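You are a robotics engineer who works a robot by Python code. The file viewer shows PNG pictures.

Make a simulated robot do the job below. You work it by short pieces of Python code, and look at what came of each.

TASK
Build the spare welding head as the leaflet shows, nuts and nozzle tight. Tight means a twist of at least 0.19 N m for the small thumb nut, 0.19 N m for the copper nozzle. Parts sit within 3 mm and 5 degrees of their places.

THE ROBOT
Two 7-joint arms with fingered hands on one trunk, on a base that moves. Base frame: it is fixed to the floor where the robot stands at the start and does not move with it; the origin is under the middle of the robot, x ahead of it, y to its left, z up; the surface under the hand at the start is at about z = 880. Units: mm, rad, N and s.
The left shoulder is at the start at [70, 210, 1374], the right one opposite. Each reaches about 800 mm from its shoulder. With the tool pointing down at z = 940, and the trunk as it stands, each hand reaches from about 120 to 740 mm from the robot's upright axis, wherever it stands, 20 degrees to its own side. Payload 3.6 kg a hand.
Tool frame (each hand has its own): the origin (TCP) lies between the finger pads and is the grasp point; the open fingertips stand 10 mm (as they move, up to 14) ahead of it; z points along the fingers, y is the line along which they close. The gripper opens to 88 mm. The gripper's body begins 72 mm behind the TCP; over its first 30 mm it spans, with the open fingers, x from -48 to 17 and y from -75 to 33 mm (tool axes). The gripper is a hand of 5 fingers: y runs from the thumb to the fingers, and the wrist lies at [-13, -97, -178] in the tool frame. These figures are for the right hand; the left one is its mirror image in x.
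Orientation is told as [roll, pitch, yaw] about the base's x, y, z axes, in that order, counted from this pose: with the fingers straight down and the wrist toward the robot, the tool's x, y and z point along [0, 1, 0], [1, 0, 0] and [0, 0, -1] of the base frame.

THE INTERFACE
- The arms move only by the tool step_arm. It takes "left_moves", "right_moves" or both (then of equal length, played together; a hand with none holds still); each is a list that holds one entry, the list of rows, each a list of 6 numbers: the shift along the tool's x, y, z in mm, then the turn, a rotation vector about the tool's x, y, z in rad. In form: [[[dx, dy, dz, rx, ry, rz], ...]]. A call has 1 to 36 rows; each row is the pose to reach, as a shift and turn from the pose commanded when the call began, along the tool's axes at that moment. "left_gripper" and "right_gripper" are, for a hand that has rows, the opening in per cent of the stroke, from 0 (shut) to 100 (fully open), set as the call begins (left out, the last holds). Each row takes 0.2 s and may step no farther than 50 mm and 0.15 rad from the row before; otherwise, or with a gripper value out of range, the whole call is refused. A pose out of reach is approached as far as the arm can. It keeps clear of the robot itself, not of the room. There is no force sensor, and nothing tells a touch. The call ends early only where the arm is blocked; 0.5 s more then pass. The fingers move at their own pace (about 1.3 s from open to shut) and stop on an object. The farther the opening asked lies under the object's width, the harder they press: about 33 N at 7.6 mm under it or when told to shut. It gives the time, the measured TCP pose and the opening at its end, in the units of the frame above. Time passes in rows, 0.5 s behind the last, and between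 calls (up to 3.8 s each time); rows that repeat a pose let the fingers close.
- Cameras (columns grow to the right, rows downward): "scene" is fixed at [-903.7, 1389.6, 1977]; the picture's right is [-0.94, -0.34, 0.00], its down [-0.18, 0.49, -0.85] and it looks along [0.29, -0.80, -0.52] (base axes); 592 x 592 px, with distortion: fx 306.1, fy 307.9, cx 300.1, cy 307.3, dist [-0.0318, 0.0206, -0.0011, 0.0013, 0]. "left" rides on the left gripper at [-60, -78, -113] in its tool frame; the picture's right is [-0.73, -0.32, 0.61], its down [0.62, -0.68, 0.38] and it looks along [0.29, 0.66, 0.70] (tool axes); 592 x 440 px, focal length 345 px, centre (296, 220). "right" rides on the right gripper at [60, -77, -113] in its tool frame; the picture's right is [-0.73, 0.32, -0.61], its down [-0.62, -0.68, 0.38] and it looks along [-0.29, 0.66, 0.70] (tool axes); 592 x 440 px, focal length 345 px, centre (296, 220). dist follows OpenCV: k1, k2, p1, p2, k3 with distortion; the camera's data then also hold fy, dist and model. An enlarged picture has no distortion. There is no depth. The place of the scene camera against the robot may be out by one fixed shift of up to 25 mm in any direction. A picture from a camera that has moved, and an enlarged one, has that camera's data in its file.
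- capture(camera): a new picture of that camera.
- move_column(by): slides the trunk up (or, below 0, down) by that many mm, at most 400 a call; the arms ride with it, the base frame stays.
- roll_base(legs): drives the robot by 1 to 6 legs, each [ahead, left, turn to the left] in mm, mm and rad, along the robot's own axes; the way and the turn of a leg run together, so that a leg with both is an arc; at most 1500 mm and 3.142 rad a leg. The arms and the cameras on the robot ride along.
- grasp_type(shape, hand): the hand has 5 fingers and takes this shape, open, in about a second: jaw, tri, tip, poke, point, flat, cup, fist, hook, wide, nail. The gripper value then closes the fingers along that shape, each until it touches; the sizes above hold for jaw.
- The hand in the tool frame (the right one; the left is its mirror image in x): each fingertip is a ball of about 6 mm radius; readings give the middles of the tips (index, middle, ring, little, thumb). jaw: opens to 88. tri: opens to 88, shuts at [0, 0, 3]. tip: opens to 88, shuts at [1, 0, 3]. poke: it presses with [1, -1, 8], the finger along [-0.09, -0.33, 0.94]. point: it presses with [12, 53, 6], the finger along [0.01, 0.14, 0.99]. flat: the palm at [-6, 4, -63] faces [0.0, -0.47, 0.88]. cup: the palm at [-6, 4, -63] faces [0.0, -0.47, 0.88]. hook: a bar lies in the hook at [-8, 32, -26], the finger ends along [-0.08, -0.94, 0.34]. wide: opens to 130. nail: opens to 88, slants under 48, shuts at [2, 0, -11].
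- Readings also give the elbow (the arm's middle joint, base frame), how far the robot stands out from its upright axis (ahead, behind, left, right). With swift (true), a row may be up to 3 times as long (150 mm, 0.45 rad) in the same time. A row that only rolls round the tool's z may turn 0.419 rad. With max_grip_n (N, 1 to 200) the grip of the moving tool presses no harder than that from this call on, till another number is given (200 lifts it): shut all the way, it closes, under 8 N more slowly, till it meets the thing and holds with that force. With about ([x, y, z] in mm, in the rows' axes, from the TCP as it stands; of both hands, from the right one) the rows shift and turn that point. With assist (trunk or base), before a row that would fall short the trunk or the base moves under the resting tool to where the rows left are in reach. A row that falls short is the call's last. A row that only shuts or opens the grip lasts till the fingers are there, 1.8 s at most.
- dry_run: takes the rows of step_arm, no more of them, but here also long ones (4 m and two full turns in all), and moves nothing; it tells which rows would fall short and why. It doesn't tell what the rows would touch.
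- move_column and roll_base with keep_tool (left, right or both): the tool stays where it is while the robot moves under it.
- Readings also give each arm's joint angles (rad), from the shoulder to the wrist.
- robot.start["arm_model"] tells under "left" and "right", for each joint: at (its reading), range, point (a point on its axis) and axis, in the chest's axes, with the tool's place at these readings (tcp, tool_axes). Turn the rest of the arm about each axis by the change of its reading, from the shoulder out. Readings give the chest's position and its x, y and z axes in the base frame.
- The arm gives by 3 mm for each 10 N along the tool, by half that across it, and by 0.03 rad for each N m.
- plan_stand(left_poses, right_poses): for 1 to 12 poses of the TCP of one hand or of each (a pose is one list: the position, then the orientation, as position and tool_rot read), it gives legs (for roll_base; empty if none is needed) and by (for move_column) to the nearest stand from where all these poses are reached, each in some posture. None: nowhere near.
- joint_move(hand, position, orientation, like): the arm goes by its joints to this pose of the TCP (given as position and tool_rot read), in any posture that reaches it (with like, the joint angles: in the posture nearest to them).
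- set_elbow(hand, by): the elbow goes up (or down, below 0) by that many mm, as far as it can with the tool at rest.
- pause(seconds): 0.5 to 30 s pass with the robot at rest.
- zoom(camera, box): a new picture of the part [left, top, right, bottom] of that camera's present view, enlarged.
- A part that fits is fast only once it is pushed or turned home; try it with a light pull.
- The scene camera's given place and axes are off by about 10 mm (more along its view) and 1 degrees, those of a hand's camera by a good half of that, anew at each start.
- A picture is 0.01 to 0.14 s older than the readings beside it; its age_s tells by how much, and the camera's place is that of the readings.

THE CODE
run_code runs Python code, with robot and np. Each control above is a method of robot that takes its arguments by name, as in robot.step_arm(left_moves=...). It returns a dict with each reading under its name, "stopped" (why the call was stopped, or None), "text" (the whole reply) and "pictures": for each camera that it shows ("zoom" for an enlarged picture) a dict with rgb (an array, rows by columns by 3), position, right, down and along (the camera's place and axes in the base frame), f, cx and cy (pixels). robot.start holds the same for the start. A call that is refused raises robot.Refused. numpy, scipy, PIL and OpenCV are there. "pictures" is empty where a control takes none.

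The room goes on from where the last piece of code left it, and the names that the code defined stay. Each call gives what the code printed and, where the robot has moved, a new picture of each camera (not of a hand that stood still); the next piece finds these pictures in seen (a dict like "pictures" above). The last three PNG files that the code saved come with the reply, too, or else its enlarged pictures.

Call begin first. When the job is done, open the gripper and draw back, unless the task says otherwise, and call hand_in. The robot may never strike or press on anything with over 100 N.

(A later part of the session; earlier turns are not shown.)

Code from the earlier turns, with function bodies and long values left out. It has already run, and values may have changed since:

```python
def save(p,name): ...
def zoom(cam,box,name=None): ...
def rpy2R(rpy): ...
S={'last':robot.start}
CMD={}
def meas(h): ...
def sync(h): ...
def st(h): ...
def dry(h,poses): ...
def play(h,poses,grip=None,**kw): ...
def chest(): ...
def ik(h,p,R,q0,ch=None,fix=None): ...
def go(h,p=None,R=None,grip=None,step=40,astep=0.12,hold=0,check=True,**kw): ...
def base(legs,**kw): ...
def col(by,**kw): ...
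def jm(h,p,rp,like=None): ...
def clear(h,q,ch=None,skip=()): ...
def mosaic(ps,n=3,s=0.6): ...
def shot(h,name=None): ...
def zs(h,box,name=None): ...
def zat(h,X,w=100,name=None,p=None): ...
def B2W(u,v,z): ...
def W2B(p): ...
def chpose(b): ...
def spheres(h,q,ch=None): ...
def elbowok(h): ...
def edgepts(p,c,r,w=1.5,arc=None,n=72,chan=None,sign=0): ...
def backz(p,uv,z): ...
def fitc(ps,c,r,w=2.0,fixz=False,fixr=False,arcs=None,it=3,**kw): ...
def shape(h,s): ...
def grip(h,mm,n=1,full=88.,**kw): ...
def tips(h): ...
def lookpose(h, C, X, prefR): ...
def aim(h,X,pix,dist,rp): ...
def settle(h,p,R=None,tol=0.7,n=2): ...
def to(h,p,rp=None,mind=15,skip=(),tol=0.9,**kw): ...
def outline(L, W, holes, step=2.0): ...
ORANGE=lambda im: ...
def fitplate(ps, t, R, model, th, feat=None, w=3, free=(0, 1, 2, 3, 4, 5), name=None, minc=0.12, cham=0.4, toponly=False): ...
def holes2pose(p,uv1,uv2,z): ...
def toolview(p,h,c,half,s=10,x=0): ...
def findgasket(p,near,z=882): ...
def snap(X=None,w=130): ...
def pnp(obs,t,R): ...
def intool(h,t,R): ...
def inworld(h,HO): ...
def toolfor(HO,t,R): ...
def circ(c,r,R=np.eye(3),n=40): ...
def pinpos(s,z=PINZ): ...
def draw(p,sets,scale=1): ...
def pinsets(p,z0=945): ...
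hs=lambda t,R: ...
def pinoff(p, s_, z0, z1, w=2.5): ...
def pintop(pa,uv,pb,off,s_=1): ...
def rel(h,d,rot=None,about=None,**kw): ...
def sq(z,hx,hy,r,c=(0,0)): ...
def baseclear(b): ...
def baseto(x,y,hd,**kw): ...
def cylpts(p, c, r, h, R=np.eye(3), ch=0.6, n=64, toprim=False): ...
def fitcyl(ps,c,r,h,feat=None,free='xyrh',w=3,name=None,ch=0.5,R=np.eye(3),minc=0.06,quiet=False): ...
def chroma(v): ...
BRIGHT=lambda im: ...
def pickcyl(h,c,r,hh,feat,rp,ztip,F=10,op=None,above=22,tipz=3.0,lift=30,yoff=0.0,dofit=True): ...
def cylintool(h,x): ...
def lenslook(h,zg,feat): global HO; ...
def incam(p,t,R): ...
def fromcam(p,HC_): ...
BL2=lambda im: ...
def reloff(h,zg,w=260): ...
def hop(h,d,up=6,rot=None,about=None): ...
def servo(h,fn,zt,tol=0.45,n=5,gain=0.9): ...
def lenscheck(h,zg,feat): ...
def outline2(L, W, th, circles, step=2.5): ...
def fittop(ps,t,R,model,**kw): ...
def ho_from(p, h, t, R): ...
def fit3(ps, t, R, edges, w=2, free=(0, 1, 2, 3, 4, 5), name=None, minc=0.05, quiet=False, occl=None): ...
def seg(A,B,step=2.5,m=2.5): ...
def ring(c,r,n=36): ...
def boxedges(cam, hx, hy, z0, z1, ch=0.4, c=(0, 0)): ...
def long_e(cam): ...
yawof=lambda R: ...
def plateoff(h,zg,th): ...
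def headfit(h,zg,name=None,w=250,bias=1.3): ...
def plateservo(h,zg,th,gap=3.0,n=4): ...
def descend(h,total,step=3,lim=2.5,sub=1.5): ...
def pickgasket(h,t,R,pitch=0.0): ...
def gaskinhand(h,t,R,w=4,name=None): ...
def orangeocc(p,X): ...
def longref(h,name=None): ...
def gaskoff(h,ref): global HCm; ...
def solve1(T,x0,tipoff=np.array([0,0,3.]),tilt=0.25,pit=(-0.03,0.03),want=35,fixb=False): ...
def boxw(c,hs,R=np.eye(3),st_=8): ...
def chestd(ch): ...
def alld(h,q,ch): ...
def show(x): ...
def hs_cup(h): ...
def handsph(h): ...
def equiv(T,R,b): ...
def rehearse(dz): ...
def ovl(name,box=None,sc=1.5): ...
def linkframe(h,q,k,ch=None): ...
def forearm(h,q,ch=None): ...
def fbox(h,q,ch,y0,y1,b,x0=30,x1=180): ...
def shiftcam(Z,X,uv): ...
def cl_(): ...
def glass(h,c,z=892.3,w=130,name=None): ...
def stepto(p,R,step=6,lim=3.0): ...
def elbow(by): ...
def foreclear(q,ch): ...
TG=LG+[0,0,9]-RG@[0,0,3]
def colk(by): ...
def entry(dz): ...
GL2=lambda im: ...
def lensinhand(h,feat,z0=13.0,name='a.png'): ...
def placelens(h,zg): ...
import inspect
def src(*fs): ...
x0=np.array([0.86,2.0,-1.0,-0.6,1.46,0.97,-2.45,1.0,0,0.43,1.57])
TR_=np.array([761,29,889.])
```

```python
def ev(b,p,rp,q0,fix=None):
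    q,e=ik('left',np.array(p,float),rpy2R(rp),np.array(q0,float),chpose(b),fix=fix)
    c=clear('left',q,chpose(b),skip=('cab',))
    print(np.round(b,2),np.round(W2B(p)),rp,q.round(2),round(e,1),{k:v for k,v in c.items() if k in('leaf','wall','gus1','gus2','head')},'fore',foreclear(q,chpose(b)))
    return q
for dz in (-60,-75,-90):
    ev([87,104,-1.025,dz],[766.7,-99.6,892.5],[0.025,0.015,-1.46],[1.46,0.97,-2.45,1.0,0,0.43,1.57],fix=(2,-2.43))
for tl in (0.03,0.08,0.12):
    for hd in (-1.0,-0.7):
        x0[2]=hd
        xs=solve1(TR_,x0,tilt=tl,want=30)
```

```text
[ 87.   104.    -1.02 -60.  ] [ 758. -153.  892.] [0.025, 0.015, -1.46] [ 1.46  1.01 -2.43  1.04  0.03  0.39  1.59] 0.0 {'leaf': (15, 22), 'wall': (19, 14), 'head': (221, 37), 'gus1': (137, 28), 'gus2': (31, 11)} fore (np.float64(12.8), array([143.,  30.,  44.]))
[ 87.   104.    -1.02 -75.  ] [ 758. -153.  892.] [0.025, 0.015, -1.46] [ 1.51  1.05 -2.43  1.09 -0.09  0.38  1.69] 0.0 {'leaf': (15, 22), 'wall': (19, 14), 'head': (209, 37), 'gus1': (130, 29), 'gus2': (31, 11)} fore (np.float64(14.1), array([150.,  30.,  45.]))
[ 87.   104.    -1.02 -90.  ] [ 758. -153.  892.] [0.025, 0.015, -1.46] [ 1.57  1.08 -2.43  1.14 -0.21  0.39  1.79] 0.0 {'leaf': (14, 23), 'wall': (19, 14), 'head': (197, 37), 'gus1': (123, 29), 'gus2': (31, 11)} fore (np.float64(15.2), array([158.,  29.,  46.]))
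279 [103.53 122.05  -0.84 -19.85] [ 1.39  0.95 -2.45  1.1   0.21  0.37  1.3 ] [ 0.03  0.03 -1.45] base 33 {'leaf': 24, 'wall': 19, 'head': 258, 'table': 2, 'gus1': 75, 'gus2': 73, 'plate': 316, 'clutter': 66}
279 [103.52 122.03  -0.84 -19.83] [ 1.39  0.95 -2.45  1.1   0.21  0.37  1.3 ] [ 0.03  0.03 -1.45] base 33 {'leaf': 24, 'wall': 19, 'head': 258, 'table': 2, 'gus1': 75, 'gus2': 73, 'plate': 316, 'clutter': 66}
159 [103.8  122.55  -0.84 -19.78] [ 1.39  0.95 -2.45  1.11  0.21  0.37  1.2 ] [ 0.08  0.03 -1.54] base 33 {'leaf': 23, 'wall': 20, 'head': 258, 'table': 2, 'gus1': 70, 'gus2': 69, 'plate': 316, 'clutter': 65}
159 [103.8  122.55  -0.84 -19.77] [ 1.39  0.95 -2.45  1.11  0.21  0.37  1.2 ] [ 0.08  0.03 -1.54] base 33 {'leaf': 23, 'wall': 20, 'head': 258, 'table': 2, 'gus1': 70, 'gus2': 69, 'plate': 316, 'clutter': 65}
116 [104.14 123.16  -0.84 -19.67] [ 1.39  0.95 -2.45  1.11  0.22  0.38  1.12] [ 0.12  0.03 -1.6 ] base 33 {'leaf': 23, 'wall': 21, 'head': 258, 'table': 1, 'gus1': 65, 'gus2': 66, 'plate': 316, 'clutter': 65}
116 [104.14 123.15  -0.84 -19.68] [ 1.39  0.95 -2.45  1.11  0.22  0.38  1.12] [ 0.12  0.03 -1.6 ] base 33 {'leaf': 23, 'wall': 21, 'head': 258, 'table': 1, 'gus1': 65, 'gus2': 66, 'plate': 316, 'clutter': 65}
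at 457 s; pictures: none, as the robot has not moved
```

```python
BR=[103.5,122,-0.84,18]
TG=np.array([761,29,892.])
q=np.array([1.39,0.95,-2.2,1.1,0,0.37,1.5])
for dz in (290,250,210,180,165,150,135,120,100,80):
    p,R=entry(dz)
    for f3 in (-2.0,-2.2,-2.43):
        qq,e=ik('left',p,R,q,chpose(BR),fix=(2,f3))
        c=clear('left',qq,chpose(BR),skip=('cab',))
        print(dz,f3,qq.round(2),round(e,1),{k:v[0] for k,v in c.items() if k in('leaf','wall','gus1','gus2')},foreclear(qq,chpose(BR))[0])
    q=qq
bx,by,bh=S['last']['robot x, y, heading'];print(bx,by,bh,chest())
to('left',[318,198,1190],step=30)
to('left',[bx+478,by+389,1190],[0.13,0.02,-0.74+bh])
```

```text
290 -2.0 [ 1.86  1.41 -2.    1.6  -1.23  0.84  2.4 ] 0.0 {'leaf': 88, 'wall': 23, 'gus1': 214, 'gus2': 166} 205.2
290 -2.2 [ 2.02  1.39 -2.2   1.6  -1.18  0.81  2.39] 0.0 {'leaf': 88, 'wall': 23, 'gus1': 214, 'gus2': 166} 207.0
290 -2.43 [ 2.21  1.36 -2.43  1.6  -1.11  0.77  2.36] 0.0 {'leaf': 88, 'wall': 23, 'gus1': 214, 'gus2': 166} 208.0
250 -2.0 [ 1.74  1.39 -2.    1.58 -1.2   0.74  2.35] 0.0 {'leaf': 79, 'wall': 23, 'gus1': 188, 'gus2': 146} 171.5
250 -2.2 [ 1.91  1.37 -2.2   1.58 -1.15  0.7   2.33] 0.0 {'leaf': 79, 'wall': 23, 'gus1': 188, 'gus2': 146} 172.5
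250 -2.43 [ 2.09  1.34 -2.43  1.58 -1.07  0.65  2.29] 0.0 {'leaf': 79, 'wall': 23, 'gus1': 188, 'gus2': 146} 173.7
210 -2.0 [ 1.63  1.36 -2.    1.54 -1.15  0.63  2.28] 0.0 {'leaf': 58, 'wall': 23, 'gus1': 154, 'gus2': 132} 138.0
210 -2.2 [ 1.79  1.33 -2.2   1.54 -1.08  0.6   2.25] 0.0 {'leaf': 58, 'wall': 23, 'gus1': 154, 'gus2': 132} 139.3
210 -2.43 [ 1.96  1.29 -2.43  1.54 -0.97  0.54  2.19] 0.0 {'leaf': 58, 'wall': 23, 'gus1': 154, 'gus2': 132} 140.9
180 -2.0 [ 1.54  1.31 -2.    1.48 -1.07  0.57  2.19] 0.0 {'leaf': 33, 'wall': 19, 'gus1': 132, 'gus2': 125} 115.9
180 -2.2 [ 1.69  1.29 -2.2   1.48 -0.98  0.52  2.14] 0.0 {'leaf': 33, 'wall': 19, 'gus1': 132, 'gus2': 125} 117.6
180 -2.43 [ 1.85  1.25 -2.43  1.48 -0.83  0.47  2.06] 0.0 {'leaf': 33, 'wall': 19, 'gus1': 132, 'gus2': 125} 119.3
165 -2.0 [ 1.5   1.29 -2.    1.44 -1.01  0.54  2.13] 0.0 {'leaf': 23, 'wall': 16, 'gus1': 123, 'gus2': 123} 106.6
165 -2.2 [ 1.65  1.26 -2.2   1.44 -0.9   0.5   2.07] 0.0 {'leaf': 23, 'wall': 16, 'gus1': 123, 'gus2': 123} 108.6
165 -2.43 [ 1.8   1.22 -2.43  1.44 -0.73  0.44  1.96] 0.0 {'leaf': 23, 'wall': 16, 'gus1': 123, 'gus2': 123} 110.0
150 -2.0 [ 1.46  1.26 -2.    1.38 -0.93  0.52  2.06] 0.0 {'leaf': 18, 'wall': 12, 'gus1': 115, 'gus2': 121} 99.3
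150 -2.2 [ 1.6   1.23 -2.2   1.38 -0.81  0.48  1.98] 0.0 {'leaf': 18, 'wall': 12, 'gus1': 115, 'gus2': 121} 101.5
150 -2.43 [ 1.75  1.18 -2.43  1.38 -0.6   0.43  1.85] 0.0 {'leaf': 18, 'wall': 12, 'gus1': 115, 'gus2': 121} 102.2
135 -2.0 [ 1.41  1.23 -2.    1.34 -0.86  0.5   1.99] 0.0 {'leaf': 15, 'wall': 10, 'gus1': 108, 'gus2': 117} 91.5
135 -2.2 [ 1.55  1.2  -2.2   1.34 -0.72  0.46  1.9 ] 0.0 {'leaf': 15, 'wall': 10, 'gus1': 108, 'gus2': 117} 93.9
135 -2.43 [ 1.69  1.15 -2.43  1.34 -0.48  0.42  1.75] 0.0 {'leaf': 15, 'wall': 10, 'gus1': 108, 'gus2': 117} 93.6
120 -2.0 [ 1.37  1.21 -2.    1.32 -0.82  0.47  1.94] 0.0 {'leaf': 16, 'wall': 12, 'gus1': 99, 'gus2': 112} 81.1
120 -2.2 [ 1.51  1.18 -2.2   1.32 -0.66  0.43  1.84] 0.0 {'leaf': 16, 'wall': 12, 'gus1': 99, 'gus2': 112} 84.0
120 -2.43 [ 1.65  1.13 -2.43  1.32 -0.39  0.39  1.66] 0.0 {'leaf': 16, 'wall': 12, 'gus1': 99, 'gus2': 112} 82.6
100 -2.0 [ 1.32  1.18 -2.    1.28 -0.74  0.43  1.86] 0.0 {'leaf': 23, 'wall': 15, 'gus1': 90, 'gus2': 104} 69.4
100 -2.2 [ 1.45  1.15 -2.2   1.28 -0.55  0.39  1.73] 0.0 {'leaf': 23, 'wall': 15, 'gus1': 90, 'gus2': 104} 71.0
100 -2.43 [ 1.58  1.09 -2.43  1.28 -0.25  0.36  1.53] 0.0 {'leaf': 23, 'wall': 15, 'gus1': 90, 'gus2': 104} 68.8
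80 -2.0 [ 1.27  1.14 -2.    1.23 -0.64  0.41  1.76] 0.0 {'leaf': 31, 'wall': 17, 'gus1': 83, 'gus2': 95} 58.1
80 -2.2 [ 1.39  1.11 -2.2   1.23 -0.42  0.38  1.62] 0.0 {'leaf': 31, 'wall': 17, 'gus1': 83, 'gus2': 95} 57.8
80 -2.43 [ 1.52  1.05 -2.43  1.23 -0.09  0.36  1.39] 0.0 {'leaf': 31, 'wall': 17, 'gus1': 83, 'gus2': 95} 56.3
-232.9 -133.2 0.001 (array([-232.6, -134.8, 1396.3]), array([[ 1.   , -0.001,  0.001],
       [ 0.001,  1.   ,  0.001],
       [-0.001, -0.001,  1.   ]]))
left t 459.2 pos [ 318.3  198.2 1189.8] rpy [0.002, 0.001, -0.62] open 42.6 err [ 0.3  0.2 -0.2] q [1.847, 1.197, -2.011, 1.642, -1.309, 0.756, 2.85]
left t 461.6 pos [ 245.2  255.2 1191. ] rpy [0.134, 0.015, -0.739] open 42.6 err [ 0.1 -0.6  1. ] q [1.888, 1.504, -1.977, 1.854, -1.405, 0.855, 2.628]
at 462 s; pictures: scene, left
```

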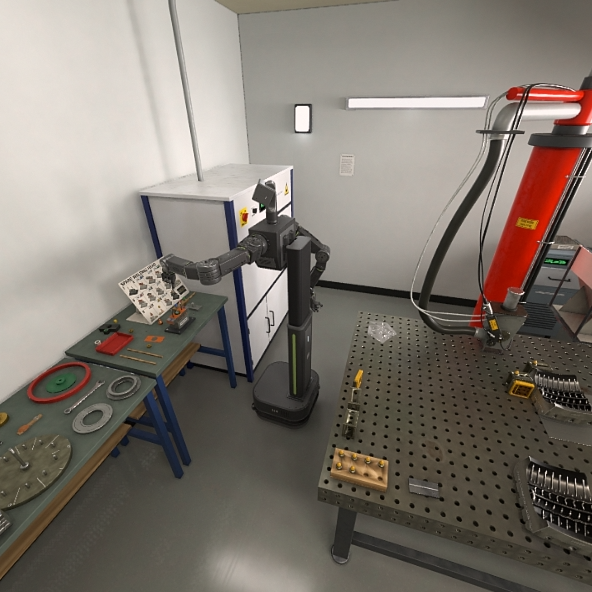

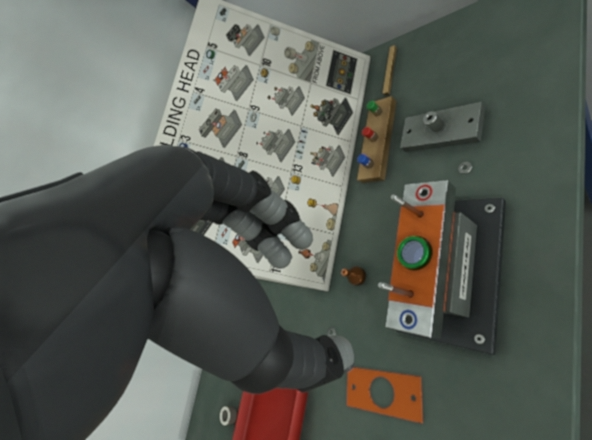

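```python
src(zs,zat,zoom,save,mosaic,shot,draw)
g=robot.zoom(camera='left',box=[190,0,380,190])['pictures']['zoom']
from PIL import Image
Image.fromarray(g['rgb']).rotate(-80,expand=True,resample=Image.BICUBIC).resize((1000,1000)).save('lf.png')
```

```text
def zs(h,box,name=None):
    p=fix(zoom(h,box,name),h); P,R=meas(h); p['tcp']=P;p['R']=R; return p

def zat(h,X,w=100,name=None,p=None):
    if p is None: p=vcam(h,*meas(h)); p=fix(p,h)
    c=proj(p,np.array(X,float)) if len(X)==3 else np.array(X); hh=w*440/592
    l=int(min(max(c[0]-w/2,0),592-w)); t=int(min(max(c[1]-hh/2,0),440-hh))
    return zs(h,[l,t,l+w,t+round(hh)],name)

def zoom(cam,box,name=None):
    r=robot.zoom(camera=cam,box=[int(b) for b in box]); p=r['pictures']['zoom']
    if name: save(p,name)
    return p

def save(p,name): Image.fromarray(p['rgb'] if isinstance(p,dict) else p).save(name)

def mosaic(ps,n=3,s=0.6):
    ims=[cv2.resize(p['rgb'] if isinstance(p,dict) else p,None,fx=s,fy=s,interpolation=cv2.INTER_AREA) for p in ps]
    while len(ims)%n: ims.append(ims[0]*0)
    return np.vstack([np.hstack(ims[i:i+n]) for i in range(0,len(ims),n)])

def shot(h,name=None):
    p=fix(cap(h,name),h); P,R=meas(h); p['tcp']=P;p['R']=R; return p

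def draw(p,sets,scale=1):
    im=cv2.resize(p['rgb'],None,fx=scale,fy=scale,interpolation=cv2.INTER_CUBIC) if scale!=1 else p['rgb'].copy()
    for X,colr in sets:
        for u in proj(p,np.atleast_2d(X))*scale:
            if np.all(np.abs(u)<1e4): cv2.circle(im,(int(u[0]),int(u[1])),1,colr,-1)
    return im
at 462 s; pictures: lf.png
```

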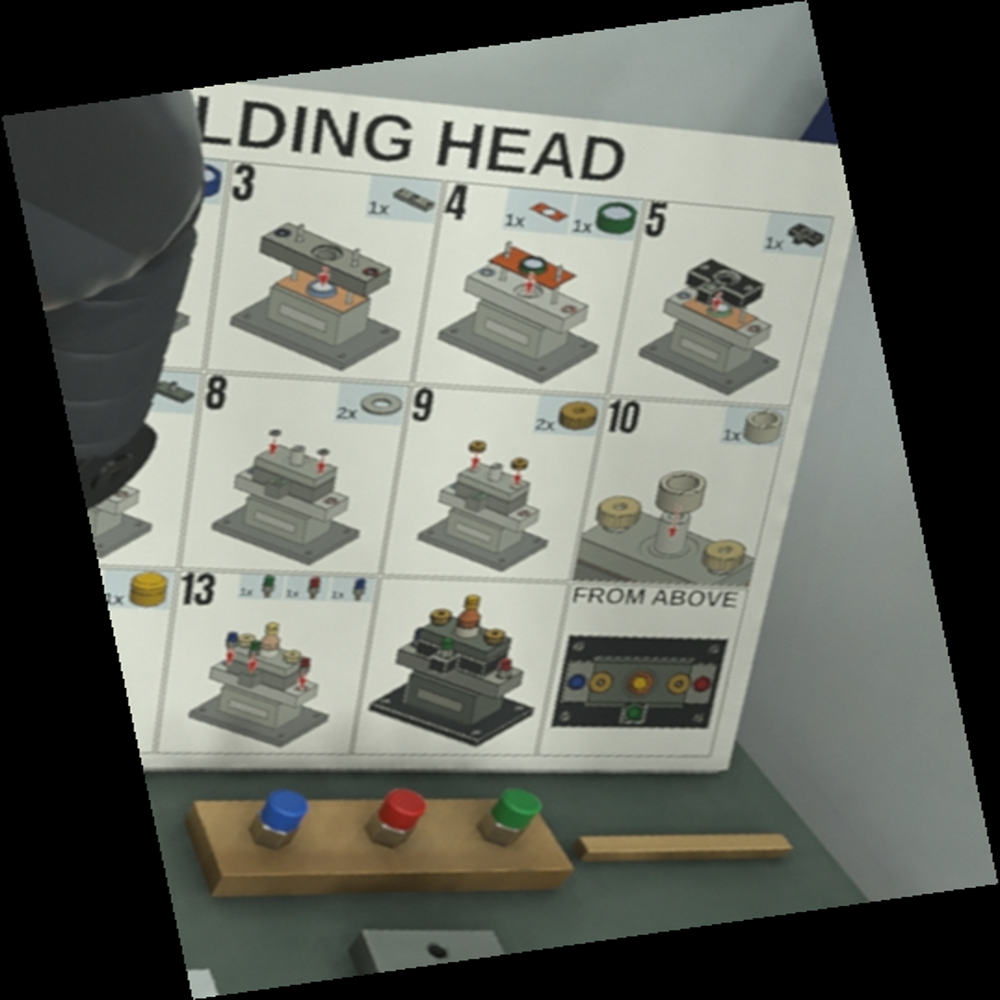

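```python
for b in ([-150,122,0],[-150,122,-0.4],[-150,122,-0.84],[0,122,-0.84],[103.5,122,-0.84]):
    q=np.array(S['last']['left_joint angles']);qr=np.array(S['last']['right_joint angles'])
    ch=chpose(b+[20]);print(b,baseclear(b).min().round(),{k:v[0] for k,v in clear('left',q,ch).items() if v[0]<120},{k:v[0] for k,v in clear('right',qr,ch).items() if v[0]<200})
baseto(-150,122,0)
baseto(-150,122,-0.84)
st('left')
```

```text
[-150, 122, 0] 173.0 {} {}
[-150, 122, -0.4] 181.0 {} {}
[-150, 122, -0.84] 204.0 {} {}
[0, 122, -0.84] 104.0 {'leaf': 59} {}
[103.5, 122, -0.84] 33.0 {'leaf': 53, 'wall': 76} {'cab': 172}
base [-147.8, 123.7, 0.0] [-148.3, 130.1, 1395.9]
base [-147.5, 122.6, -0.848] [-150.5, 121.6, 1394.5]
left t 466.5 pos [ 457.7   22.4 1192.2] rpy [0.135, 0.022, -1.584] open 42.6 err [0. 0. 0.] q [1.888, 1.501, -1.977, 1.852, -1.41, 0.86, 2.634]
at 466 s; pictures: scene, right, left
```

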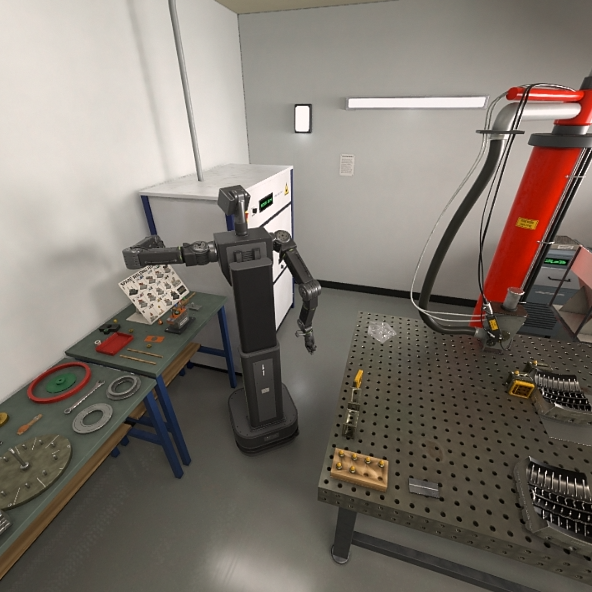

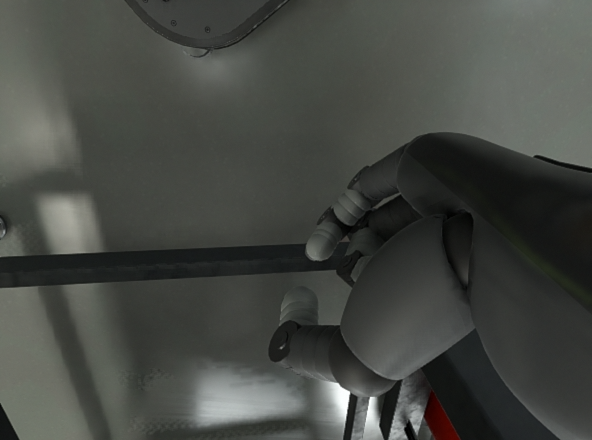

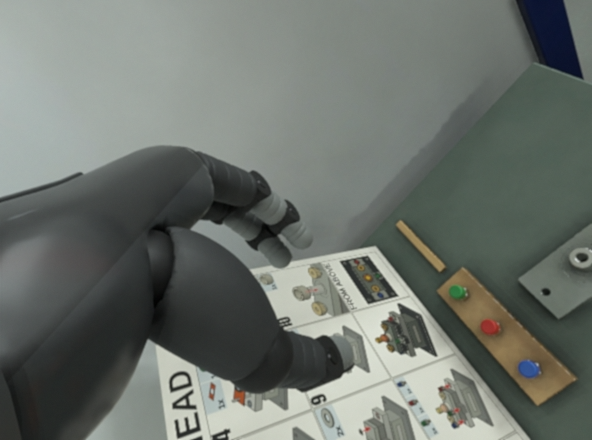

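```python
RK1=zs('left',[420,250,592,378],'a.png')
baseto(30,122,-0.84)
baseto(103.5,122,-0.84)
st('left');print(cl_())
```

```text
base [26.3, 123.4, -0.836] [26.0, 119.1, 1394.2]
base [105.9, 118.7, -0.84] [101.4, 118.8, 1395.3]
left t 470.7 pos [ 712.5   21.8 1193.6] rpy [0.137, 0.022, -1.582] open 42.6 err [0. 0. 0.] q [1.888, 1.501, -1.977, 1.852, -1.41, 0.86, 2.634]
{'leaf': (52, 0), 'wall': (78, 14), 'cab': (172, 4), 'gus1': (194, 3), 'gus2': (140, 0)}
at 471 s; pictures: scene, right, left, a.png
```

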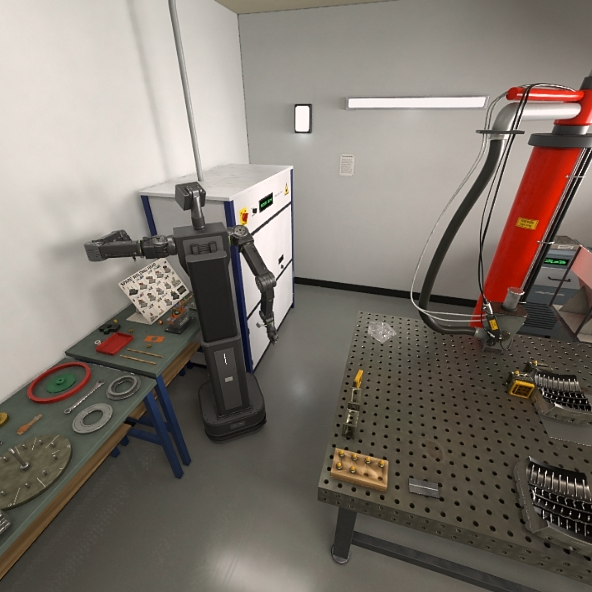

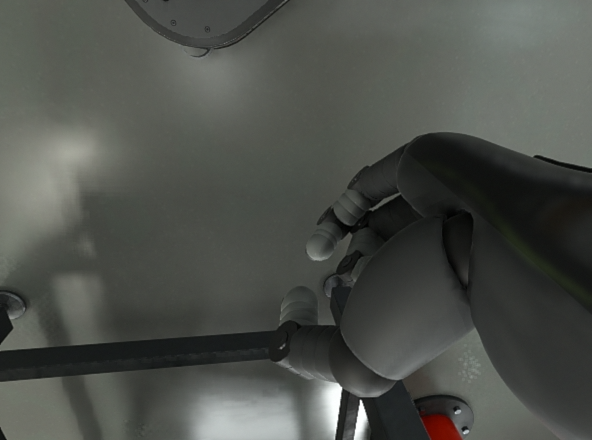

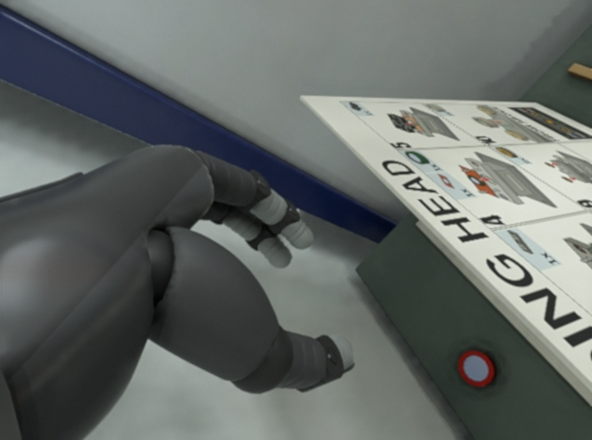

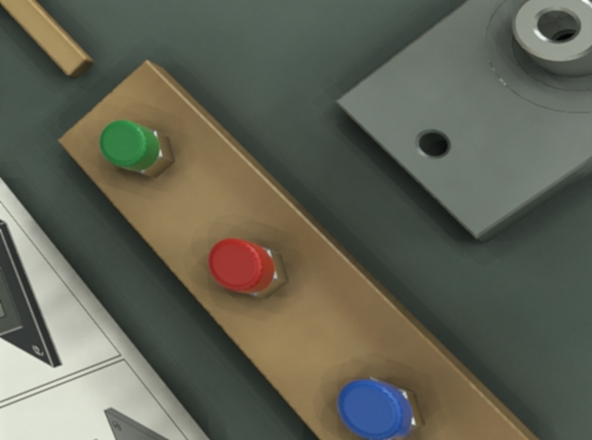

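```python
x=glass('left',[761,29],w=80,name='a.png')
TG=np.array([x[0],x[1],892.]);print(W2B(TG))
assert np.linalg.norm(TG[:2]-[761,29])<8
for dz in (290,250,210):
    stepto(*entry(dz),step=15)
x=glass('left',TG,w=90,name='b.png')
```

```text
glass [760.84   34.199 892.3    11.868] 0.052 [72]
[761.363 -19.329 892.   ]
[ 764.2  -18.9 1179.9] err [ 1.8  0.5 -2.1] q [1.829, 1.44, -1.967, 1.623, -1.241, 0.853, 2.398] {'leaf': (87, 0), 'wall': (25, 14), 'cab': (182, 4), 'gus1': (210, 3), 'gus2': (167, 0)}
[ 765.   -19.1 1140.8] err [ 2.7  0.4 -1.2] q [1.737, 1.417, -1.995, 1.597, -1.213, 0.74, 2.344] {'leaf': (78, 4), 'wall': (25, 14), 'cab': (182, 4), 'gus1': (186, 11), 'gus2': (148, 0)}
[ 763.7  -19.2 1100. ] err [ 1.4  0.2 -2. ] q [1.635, 1.382, -2.014, 1.56, -1.162, 0.627, 2.276] {'leaf': (57, 11), 'wall': (26, 14), 'cab': (182, 4), 'gus1': (150, 11), 'gus2': (132, 4)}
glass [759.518  33.99  892.3    11.854] 0.055 [72]
at 474 s; pictures: scene, left, a.png, b.png
```

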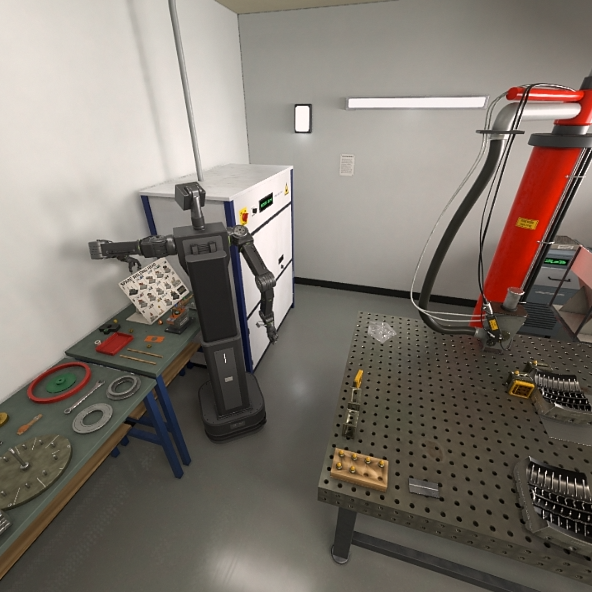

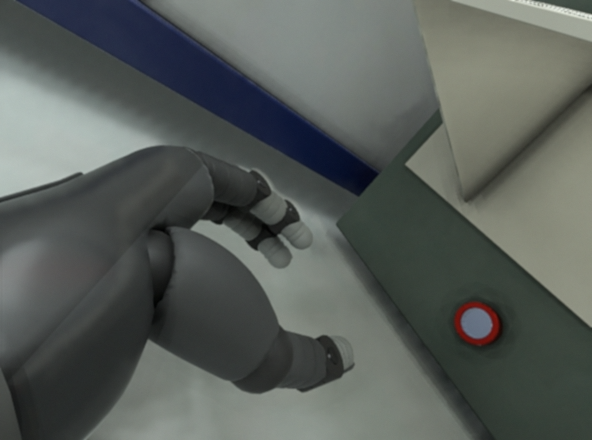

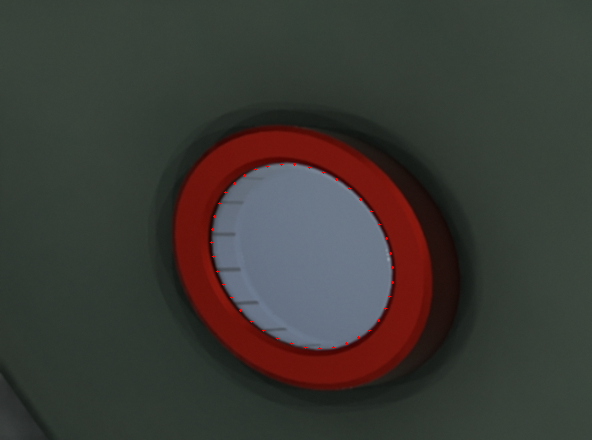

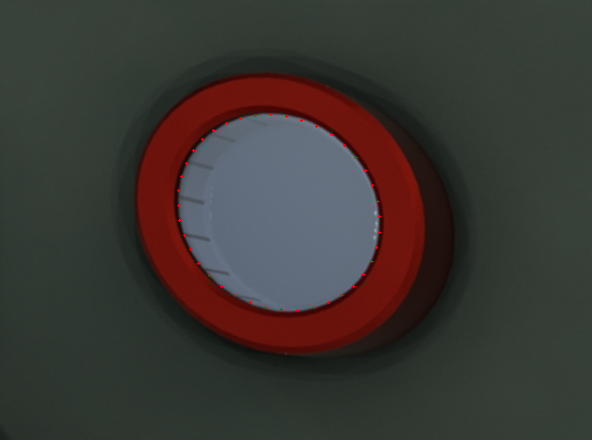

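```python
TLR=np.array([760,34.0,892.])
TG=B2W(758,W2B(TLR)[1],892.)
for dz in (180,165,150,135,120,100,80):
    stepto(*entry(dz),step=6)
x=glass('left',TLR,w=110,name='b.png')
```

```text
[ 763.6  -18.9 1071. ] err [ 1.2  0.7 -1. ] q [1.553, 1.346, -2.018, 1.517, -1.1, 0.553, 2.204] {'leaf': (30, 11), 'wall': (26, 14), 'cab': (182, 4), 'gus1': (127, 11), 'gus2': (122, 4)}
[ 767.2  -20.  1053.6] err [ 2.4 -0.4 -3.4] q [1.496, 1.319, -2.004, 1.468, -1.021, 0.532, 2.128] {'leaf': (20, 11), 'wall': (21, 14), 'cab': (182, 4), 'gus1': (117, 11), 'gus2': (120, 4)}
[ 769.5  -19.6 1040.5] err [ 2.2  0.  -1.5] q [1.442, 1.292, -1.988, 1.424, -0.967, 0.508, 2.066] {'leaf': (12, 11), 'wall': (18, 14), 'cab': (182, 4), 'gus1': (108, 11), 'gus2': (118, 4)}
[ 769.3  -19.5 1025.3] err [ 0.5  0.  -1.7] q [1.388, 1.262, -1.969, 1.375, -0.906, 0.501, 2.009] {'leaf': (10, 11), 'wall': (15, 14), 'cab': (182, 4), 'gus1': (102, 11), 'gus2': (115, 4)}
[ 769.4  -20.4 1010.9] err [ 1.1 -0.8 -1.1] q [1.333, 1.243, -1.951, 1.354, -0.864, 0.464, 1.957] {'leaf': (10, 11), 'wall': (18, 14), 'cab': (182, 4), 'gus1': (91, 11), 'gus2': (109, 4)}
[766.7 -20.1 990.3] err [ 0.4 -0.6 -1.7] q [1.267, 1.215, -1.927, 1.319, -0.819, 0.429, 1.897] {'leaf': (17, 11), 'wall': (21, 14), 'cab': (182, 4), 'gus1': (82, 11), 'gus2': (102, 4)}
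[764.5 -19.3 970.6] err [ 1.5  0.2 -1.4] q [1.182, 1.178, -1.88, 1.265, -0.747, 0.417, 1.817] {'leaf': (26, 11), 'wall': (22, 14), 'cab': (181, 4), 'gus1': (75, 11), 'gus2': (93, 4)}
glass [759.031  33.737 892.3    11.752] 0.103 [72]
at 482 s; pictures: scene, left, b.png
```

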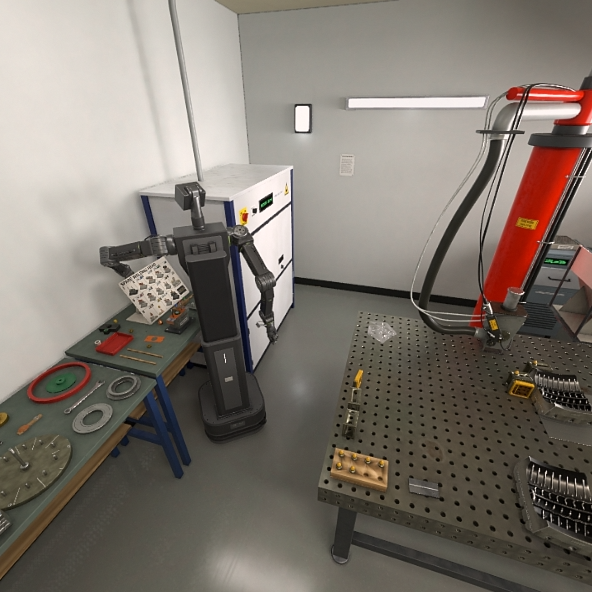

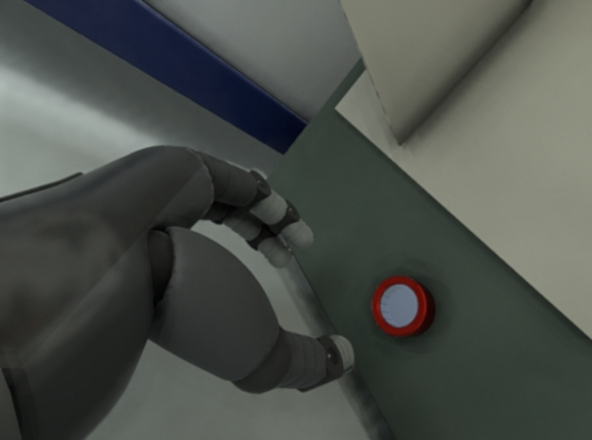

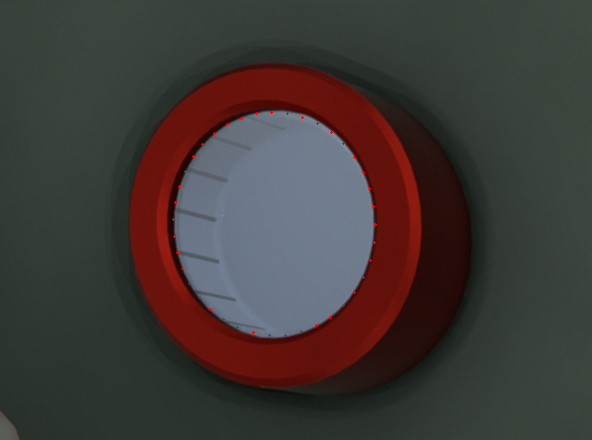

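```python
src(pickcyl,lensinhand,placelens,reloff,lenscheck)
p,R=meas('left');print((tips('left')-p)@R)
RG=rpy2R([0.025,0.015,-1.46])
q=np.array(S['last']['left_joint angles']);cp,cR=chest()
for f3 in (-1.9,-2.1,-2.3,-2.43):
    qq,e=ik('left',np.array([759.3,33.8,972]),RG,q,fix=(2,f3))
    for dz in (0,-40,-80):
        ch=(cp+[0,0,dz],cR);c=clear('left',qq,ch)
        print(f3,dz,qq.round(2),{k:v for k,v in c.items() if k in('leaf','wall','gus1','gus2')},foreclear(qq,ch))
```

```text
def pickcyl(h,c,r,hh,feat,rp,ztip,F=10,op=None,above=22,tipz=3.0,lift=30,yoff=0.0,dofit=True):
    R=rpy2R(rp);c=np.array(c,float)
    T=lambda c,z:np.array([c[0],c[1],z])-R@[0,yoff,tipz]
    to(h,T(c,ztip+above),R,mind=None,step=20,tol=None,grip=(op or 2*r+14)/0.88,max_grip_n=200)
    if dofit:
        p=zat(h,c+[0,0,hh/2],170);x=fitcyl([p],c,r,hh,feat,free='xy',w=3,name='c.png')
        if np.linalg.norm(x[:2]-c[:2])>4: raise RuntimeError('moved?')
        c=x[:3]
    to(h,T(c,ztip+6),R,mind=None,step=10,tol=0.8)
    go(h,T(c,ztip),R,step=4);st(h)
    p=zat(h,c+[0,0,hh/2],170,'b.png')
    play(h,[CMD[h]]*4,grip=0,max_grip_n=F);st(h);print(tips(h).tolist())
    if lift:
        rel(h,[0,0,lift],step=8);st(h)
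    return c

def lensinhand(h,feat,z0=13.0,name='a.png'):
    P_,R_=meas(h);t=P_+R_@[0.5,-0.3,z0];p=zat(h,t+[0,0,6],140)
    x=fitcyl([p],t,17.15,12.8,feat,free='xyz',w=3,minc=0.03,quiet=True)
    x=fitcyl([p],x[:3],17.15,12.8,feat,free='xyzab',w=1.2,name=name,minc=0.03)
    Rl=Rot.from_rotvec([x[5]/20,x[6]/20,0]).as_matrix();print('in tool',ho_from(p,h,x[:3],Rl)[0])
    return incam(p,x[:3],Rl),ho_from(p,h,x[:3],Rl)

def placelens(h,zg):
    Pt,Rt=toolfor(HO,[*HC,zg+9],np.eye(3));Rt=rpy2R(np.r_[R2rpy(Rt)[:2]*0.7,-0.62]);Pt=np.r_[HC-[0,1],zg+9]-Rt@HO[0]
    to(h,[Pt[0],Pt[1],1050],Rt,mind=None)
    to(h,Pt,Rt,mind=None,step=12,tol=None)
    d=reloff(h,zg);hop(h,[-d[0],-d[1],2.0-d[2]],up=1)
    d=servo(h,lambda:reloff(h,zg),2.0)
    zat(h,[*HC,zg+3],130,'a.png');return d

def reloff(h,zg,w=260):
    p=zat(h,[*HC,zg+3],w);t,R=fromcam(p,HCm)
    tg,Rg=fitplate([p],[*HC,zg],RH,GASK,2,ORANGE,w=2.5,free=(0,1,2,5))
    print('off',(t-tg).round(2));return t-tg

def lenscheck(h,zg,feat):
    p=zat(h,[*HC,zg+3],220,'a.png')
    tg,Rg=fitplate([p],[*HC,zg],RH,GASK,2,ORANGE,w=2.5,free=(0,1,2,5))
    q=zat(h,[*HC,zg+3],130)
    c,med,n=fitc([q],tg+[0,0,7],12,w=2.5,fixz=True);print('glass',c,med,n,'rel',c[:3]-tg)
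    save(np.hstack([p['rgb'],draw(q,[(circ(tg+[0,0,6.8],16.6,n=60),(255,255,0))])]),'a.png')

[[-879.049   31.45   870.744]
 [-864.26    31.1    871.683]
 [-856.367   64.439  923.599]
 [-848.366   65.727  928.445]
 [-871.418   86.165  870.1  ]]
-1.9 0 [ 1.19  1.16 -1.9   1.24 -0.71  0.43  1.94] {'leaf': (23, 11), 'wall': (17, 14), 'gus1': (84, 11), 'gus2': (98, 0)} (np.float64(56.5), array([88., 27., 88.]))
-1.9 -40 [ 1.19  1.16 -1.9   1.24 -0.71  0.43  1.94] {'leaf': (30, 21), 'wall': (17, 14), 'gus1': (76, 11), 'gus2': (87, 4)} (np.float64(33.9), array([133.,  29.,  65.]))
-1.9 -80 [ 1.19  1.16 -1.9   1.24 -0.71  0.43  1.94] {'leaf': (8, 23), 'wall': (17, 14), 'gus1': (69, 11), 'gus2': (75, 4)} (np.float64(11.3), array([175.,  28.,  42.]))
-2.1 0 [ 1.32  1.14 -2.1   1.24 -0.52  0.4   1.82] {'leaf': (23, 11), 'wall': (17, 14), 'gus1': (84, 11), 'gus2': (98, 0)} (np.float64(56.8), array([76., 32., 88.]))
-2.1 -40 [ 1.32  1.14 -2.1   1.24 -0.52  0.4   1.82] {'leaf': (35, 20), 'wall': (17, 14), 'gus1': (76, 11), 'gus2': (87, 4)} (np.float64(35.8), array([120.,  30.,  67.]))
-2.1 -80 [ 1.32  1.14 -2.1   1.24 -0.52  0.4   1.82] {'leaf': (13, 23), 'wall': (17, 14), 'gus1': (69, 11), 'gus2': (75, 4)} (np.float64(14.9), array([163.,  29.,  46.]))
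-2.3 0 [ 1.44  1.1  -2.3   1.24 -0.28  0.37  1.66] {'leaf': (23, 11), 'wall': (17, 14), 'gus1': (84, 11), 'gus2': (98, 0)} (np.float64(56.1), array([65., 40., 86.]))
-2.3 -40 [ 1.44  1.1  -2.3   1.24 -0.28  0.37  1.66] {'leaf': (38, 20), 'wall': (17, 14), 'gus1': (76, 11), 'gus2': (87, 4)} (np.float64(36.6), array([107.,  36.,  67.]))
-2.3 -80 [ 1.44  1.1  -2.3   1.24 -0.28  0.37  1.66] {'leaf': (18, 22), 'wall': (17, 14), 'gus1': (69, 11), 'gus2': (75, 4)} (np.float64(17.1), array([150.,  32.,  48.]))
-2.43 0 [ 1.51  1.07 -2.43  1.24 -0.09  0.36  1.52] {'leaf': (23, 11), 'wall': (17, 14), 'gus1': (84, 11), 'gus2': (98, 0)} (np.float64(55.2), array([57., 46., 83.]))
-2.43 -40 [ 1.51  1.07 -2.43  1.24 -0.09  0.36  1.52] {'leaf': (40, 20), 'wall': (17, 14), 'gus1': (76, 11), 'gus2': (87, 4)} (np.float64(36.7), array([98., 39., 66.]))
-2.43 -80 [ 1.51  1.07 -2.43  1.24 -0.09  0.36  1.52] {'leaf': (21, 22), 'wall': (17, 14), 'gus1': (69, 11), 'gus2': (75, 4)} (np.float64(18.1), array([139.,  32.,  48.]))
at 482 s; pictures: none, as the robot has not moved
```

```python
print(tips('left'))
grip('left',48,n=2,max_grip_n=200)
stepto(np.array([758.5,33.5,972]),RG,step=4)
elbow(30)
for d in (-25,-20,-12):
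    colk(d)
x=glass('left',TLR,w=150,name='b.png');st('left')
```

```text
[[ -7.5  26.5   2.8]
 [  7.3  26.7   3.6]
 [ 20.9  -5.9 -47.6]
 [ 29.4  -7.2 -51.5]
 [ -0.5 -28.3   3.4]]
[759.9 -20.4 969.3] err [ 1.  -0.5 -2.7] q [1.225, 1.164, -1.953, 1.251, -0.672, 0.41, 1.925] {'leaf': (22, 11), 'wall': (20, 14), 'cab': (179, 4), 'gus1': (82, 11), 'gus2': (96, 0)}
elbow [1.473, 1.096, -2.358, 1.253, -0.201, 0.354, 1.606] [607.1, 266.7, 1360.0] [ 1.  -0.5 -2.9]
col -22.0 [759.9 -20.7 944.7] err [ 1.  -0.8 -2.3] [ 1.484  1.087 -2.382  1.25  -0.157  0.353  1.573] (np.float64(43.4), array([83., 39., 73.])) (19, 14)
col -22.9 [759.9 -20.3 923.5] err [ 1.  -0.4 -3.5] [ 1.497  1.089 -2.395  1.257 -0.154  0.351  1.573] (np.float64(34.1), array([105.,  37.,  64.])) (19, 14)
col -11.9 [759.9 -20.  913. ] err [ 0.9 -0.1 -2. ] [ 1.503  1.087 -2.403  1.258 -0.143  0.351  1.566] (np.float64(28.5), array([117.,  35.,  58.])) (19, 14)
glass [759.416  33.339 892.3    11.721] 0.124 [72]
left t 487.8 pos [759.4  33.4 913. ] rpy [0.022, 0.013, -1.454] open 48.8 err [ 0.9 -0.1 -2. ] q [1.503, 1.087, -2.403, 1.258, -0.143, 0.351, 1.566]
at 488 s; pictures: scene, right, left, b.png
```

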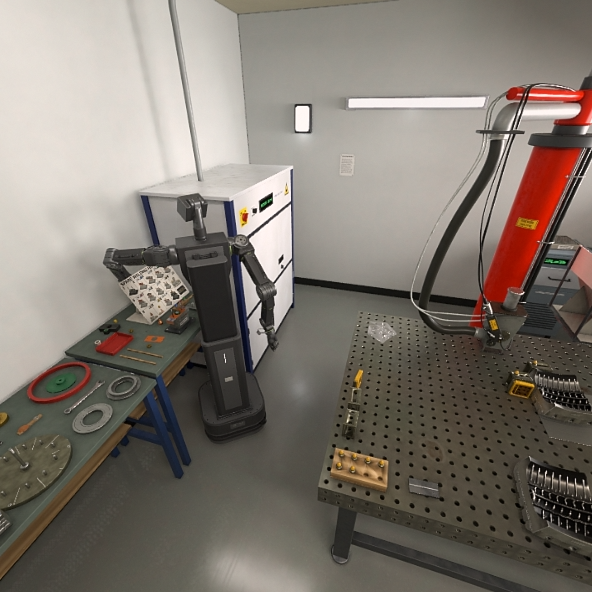

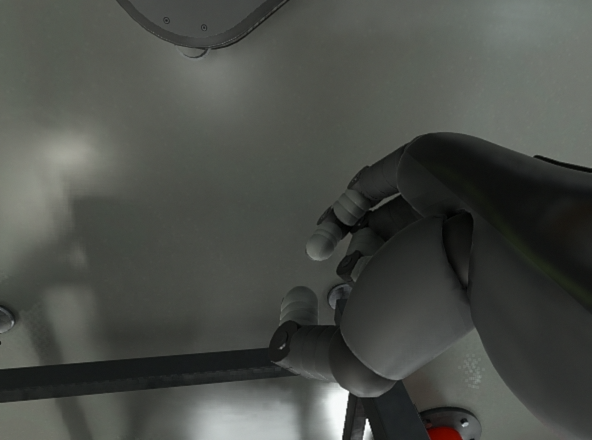

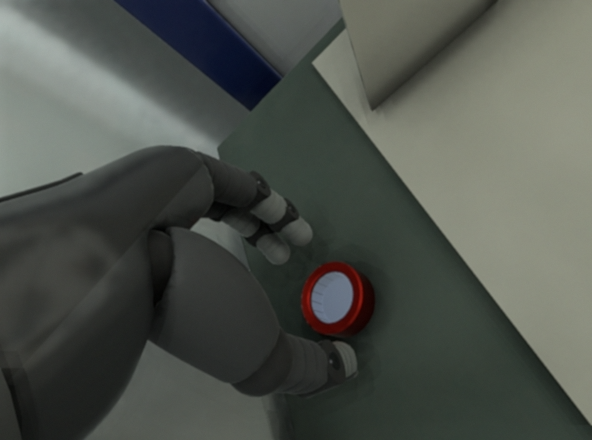

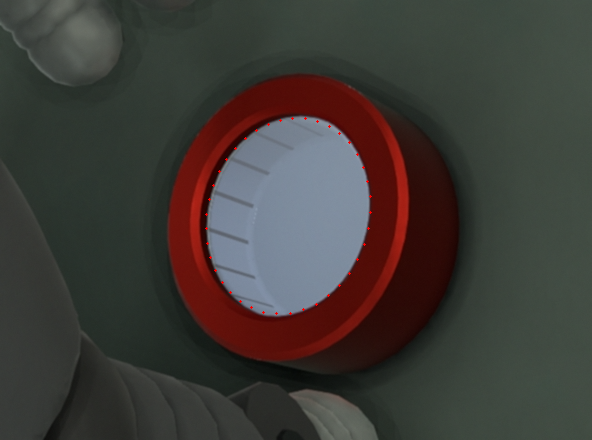

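```python
for d in (-10,-7):
    colk(d)
z=meas('left')[0][2];colk(round(891.3-z,1))
x=glass('left',TLR,w=150);st('left')
assert np.linalg.norm(x[:2]-meas('left')[0][:2])<3
play('left',[CMD['left']]*4,grip=0,max_grip_n=10);st('left');print(tips('left'))
zat('left',x[:3],200,'b.png');
```

```text
col -9.1 [761.2 -20.4 904. ] err [ 2.3 -0.4 -1. ] [ 1.496  1.086 -2.396  1.255 -0.143  0.351  1.564] (np.float64(23.2), array([126.,  33.,  53.])) (20, 14)
col -6.0 [761.1 -19.  896.5] err [ 2.1  1.  -1.5] [ 1.484  1.086 -2.384  1.246 -0.15   0.356  1.567] (np.float64(20.3), array([135.,  33.,  50.])) (19, 14)
col -4.5 [760.  -19.2 890.3] err [ 1.   0.7 -2.5] [ 1.48   1.087 -2.382  1.248 -0.148  0.354  1.566] (np.float64(17.9), array([141.,  33.,  48.])) (19, 14)
glass [760.518  32.757 892.3    11.658] 0.149 [72]
left t 490.4 pos [759.5  34.2 890.3] rpy [0.022, 0.013, -1.454] open 48.7 err [ 1.   0.7 -2.5] q [1.48, 1.087, -2.382, 1.248, -0.148, 0.354, 1.566]
left t 492.4 pos [759.5  34.1 890.1] rpy [0.022, 0.013, -1.456] open 25.1 err [ 1.   0.6 -2.7] q [1.48, 1.087, -2.381, 1.246, -0.148, 0.354, 1.566]
[[ -8.4  18.1   3.8]
 [  7.   18.2   2.8]
 [ 20.5  -6.1 -51.9]
 [ 30.4  -5.8 -56.7]
 [ -0.2 -21.7   2.9]]
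at 492 s; pictures: scene, right, left, b.png
```

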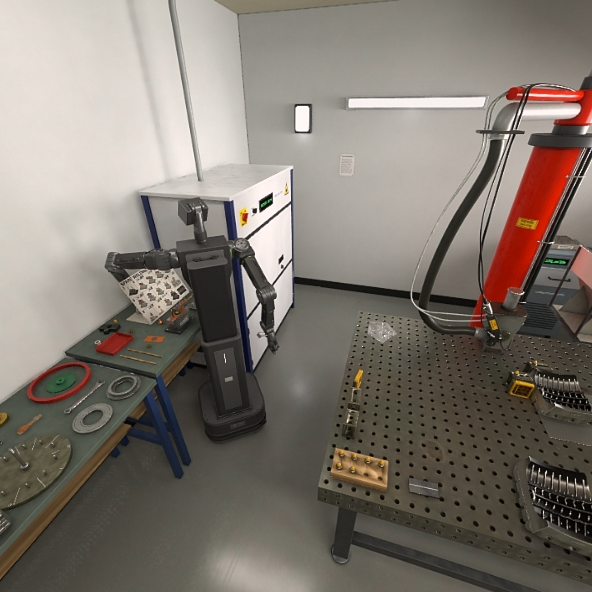

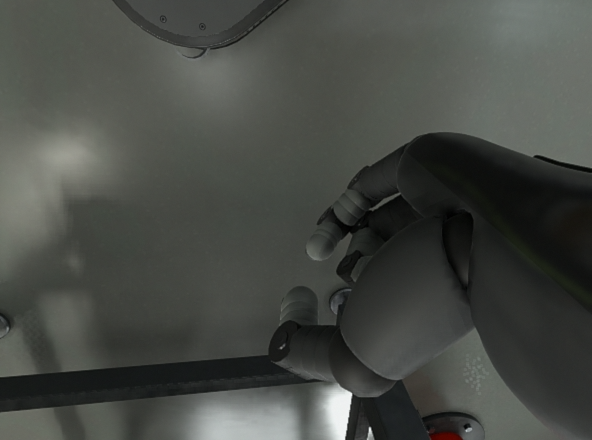

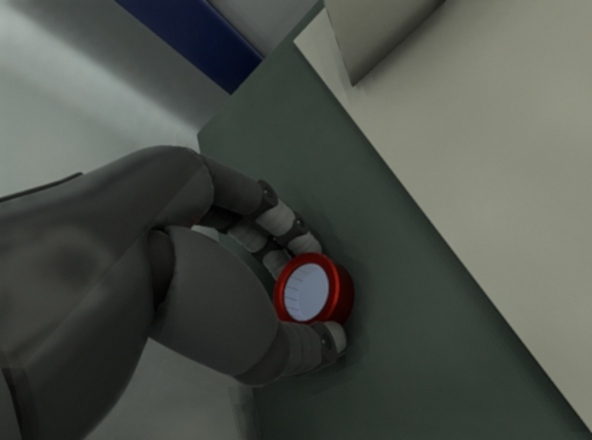

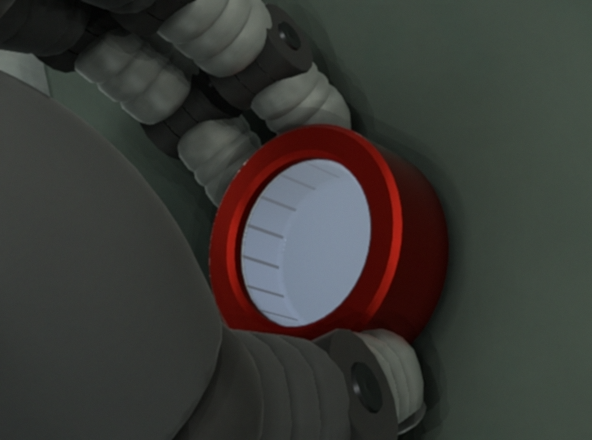

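```python
colk(12);colk(30);colk(round(972-CMD['left'][0][2],1))
print(S['last']['left_opening'])
for dz in (80,100,120,135,150,165,180,210,250,290):
    stepto(*entry(dz),step=6 if dz<200 else 12)
p,R=entry(298)
stepto(p-B2W(50,0,0),R,step=15);st('left')
```

```text
col 6.6 [760.6 -21.1 902.6] err [ 1.7 -1.1 -2.2] [ 1.506  1.093 -2.4    1.262 -0.166  0.351  1.585] (np.float64(24.3), array([131.,  34.,  54.])) (18, 14)
col 31.8 [760.2 -19.1 931.8] err [ 1.2  0.8 -3. ] [ 1.503  1.087 -2.402  1.258 -0.15   0.351  1.573] (np.float64(36.5), array([97., 38., 66.])) (20, 14)
col 38.0 [759.8 -20.2 968.2] err [ 0.8 -0.3 -3.8] [ 1.496  1.087 -2.396  1.255 -0.148  0.353  1.567] (np.float64(55.1), array([59., 44., 84.])) (18, 14)
25.4
[764.  -19.5 969.6] err [ 1.   0.  -2.4] q [1.398, 1.121, -2.234, 1.257, -0.368, 0.353, 1.567] {'leaf': (27, 11), 'wall': (21, 14), 'cab': (180, 4), 'gus1': (77, 11), 'gus2': (93, 4)}
[767.4 -18.9 989.4] err [ 1.   0.6 -2.6] q [1.499, 1.159, -2.281, 1.316, -0.489, 0.363, 1.688] {'leaf': (20, 11), 'wall': (18, 14), 'cab': (180, 4), 'gus1': (85, 11), 'gus2': (103, 4)}
[ 769.5  -18.9 1009.9] err [ 1.1  0.7 -2.1] q [1.56, 1.208, -2.26, 1.367, -0.672, 0.405, 1.852] {'leaf': (11, 11), 'wall': (17, 14), 'cab': (182, 4), 'gus1': (92, 11), 'gus2': (110, 4)}
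[ 769.3  -19.5 1023.8] err [ 0.5  0.  -3.2] q [1.555, 1.237, -2.199, 1.386, -0.768, 0.447, 1.932] {'leaf': (11, 11), 'wall': (14, 14), 'cab': (181, 4), 'gus1': (102, 11), 'gus2': (116, 4)}
[ 768.3  -19.1 1040.2] err [ 0.9  0.4 -1.8] q [1.59, 1.276, -2.175, 1.433, -0.88, 0.482, 2.032] {'leaf': (12, 11), 'wall': (17, 14), 'cab': (181, 4), 'gus1': (108, 11), 'gus2': (117, 4)}
[ 765.5  -19.1 1055.4] err [ 0.7  0.4 -1.6] q [1.658, 1.302, -2.199, 1.478, -0.96, 0.501, 2.112] {'leaf': (20, 11), 'wall': (20, 14), 'cab': (181, 4), 'gus1': (118, 11), 'gus2': (121, 4)}
[ 764.3  -20.3 1069.5] err [ 2.  -0.7 -2.5] q [1.721, 1.333, -2.201, 1.524, -1.04, 0.546, 2.192] {'leaf': (30, 11), 'wall': (22, 14), 'cab': (180, 4), 'gus1': (128, 11), 'gus2': (123, 4)}
[ 760.1  -19.8 1100. ] err [ 1.1 -0.3 -2. ] q [1.806, 1.377, -2.189, 1.581, -1.134, 0.625, 2.292] {'leaf': (56, 11), 'wall': (26, 14), 'cab': (180, 4), 'gus1': (150, 11), 'gus2': (130, 4)}
[ 761.   -19.9 1141.4] err [ 2.  -0.3 -0.6] q [1.89, 1.415, -2.14, 1.616, -1.199, 0.745, 2.367] {'leaf': (76, 4), 'wall': (25, 14), 'cab': (180, 4), 'gus1': (186, 11), 'gus2': (145, 0)}
[ 760.6  -18.4 1179.8] err [ 1.5  1.2 -2.2] q [1.957, 1.442, -2.08, 1.641, -1.236, 0.866, 2.423] {'leaf': (85, 0), 'wall': (26, 14), 'cab': (181, 4), 'gus1': (208, 3), 'gus2': (165, 0)}
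[ 709.9  -19.5 1187.9] err [ 0.9  0.  -2.1] q [1.983, 1.527, -2.051, 1.869, -1.4, 0.888, 2.632] {'leaf': (48, 0), 'wall': (76, 14), 'cab': (180, 4), 'gus1': (186, 3), 'gus2': (138, 0)}
left t 508.8 pos [ 709.5   30.4 1187.9] rpy [0.123, 0.023, -1.575] open 25.0 err [ 0.884  0.018 -2.1  ] q [1.983, 1.527, -2.051, 1.869, -1.4, 0.888, 2.632]
at 509 s; pictures: scene, right, left
```

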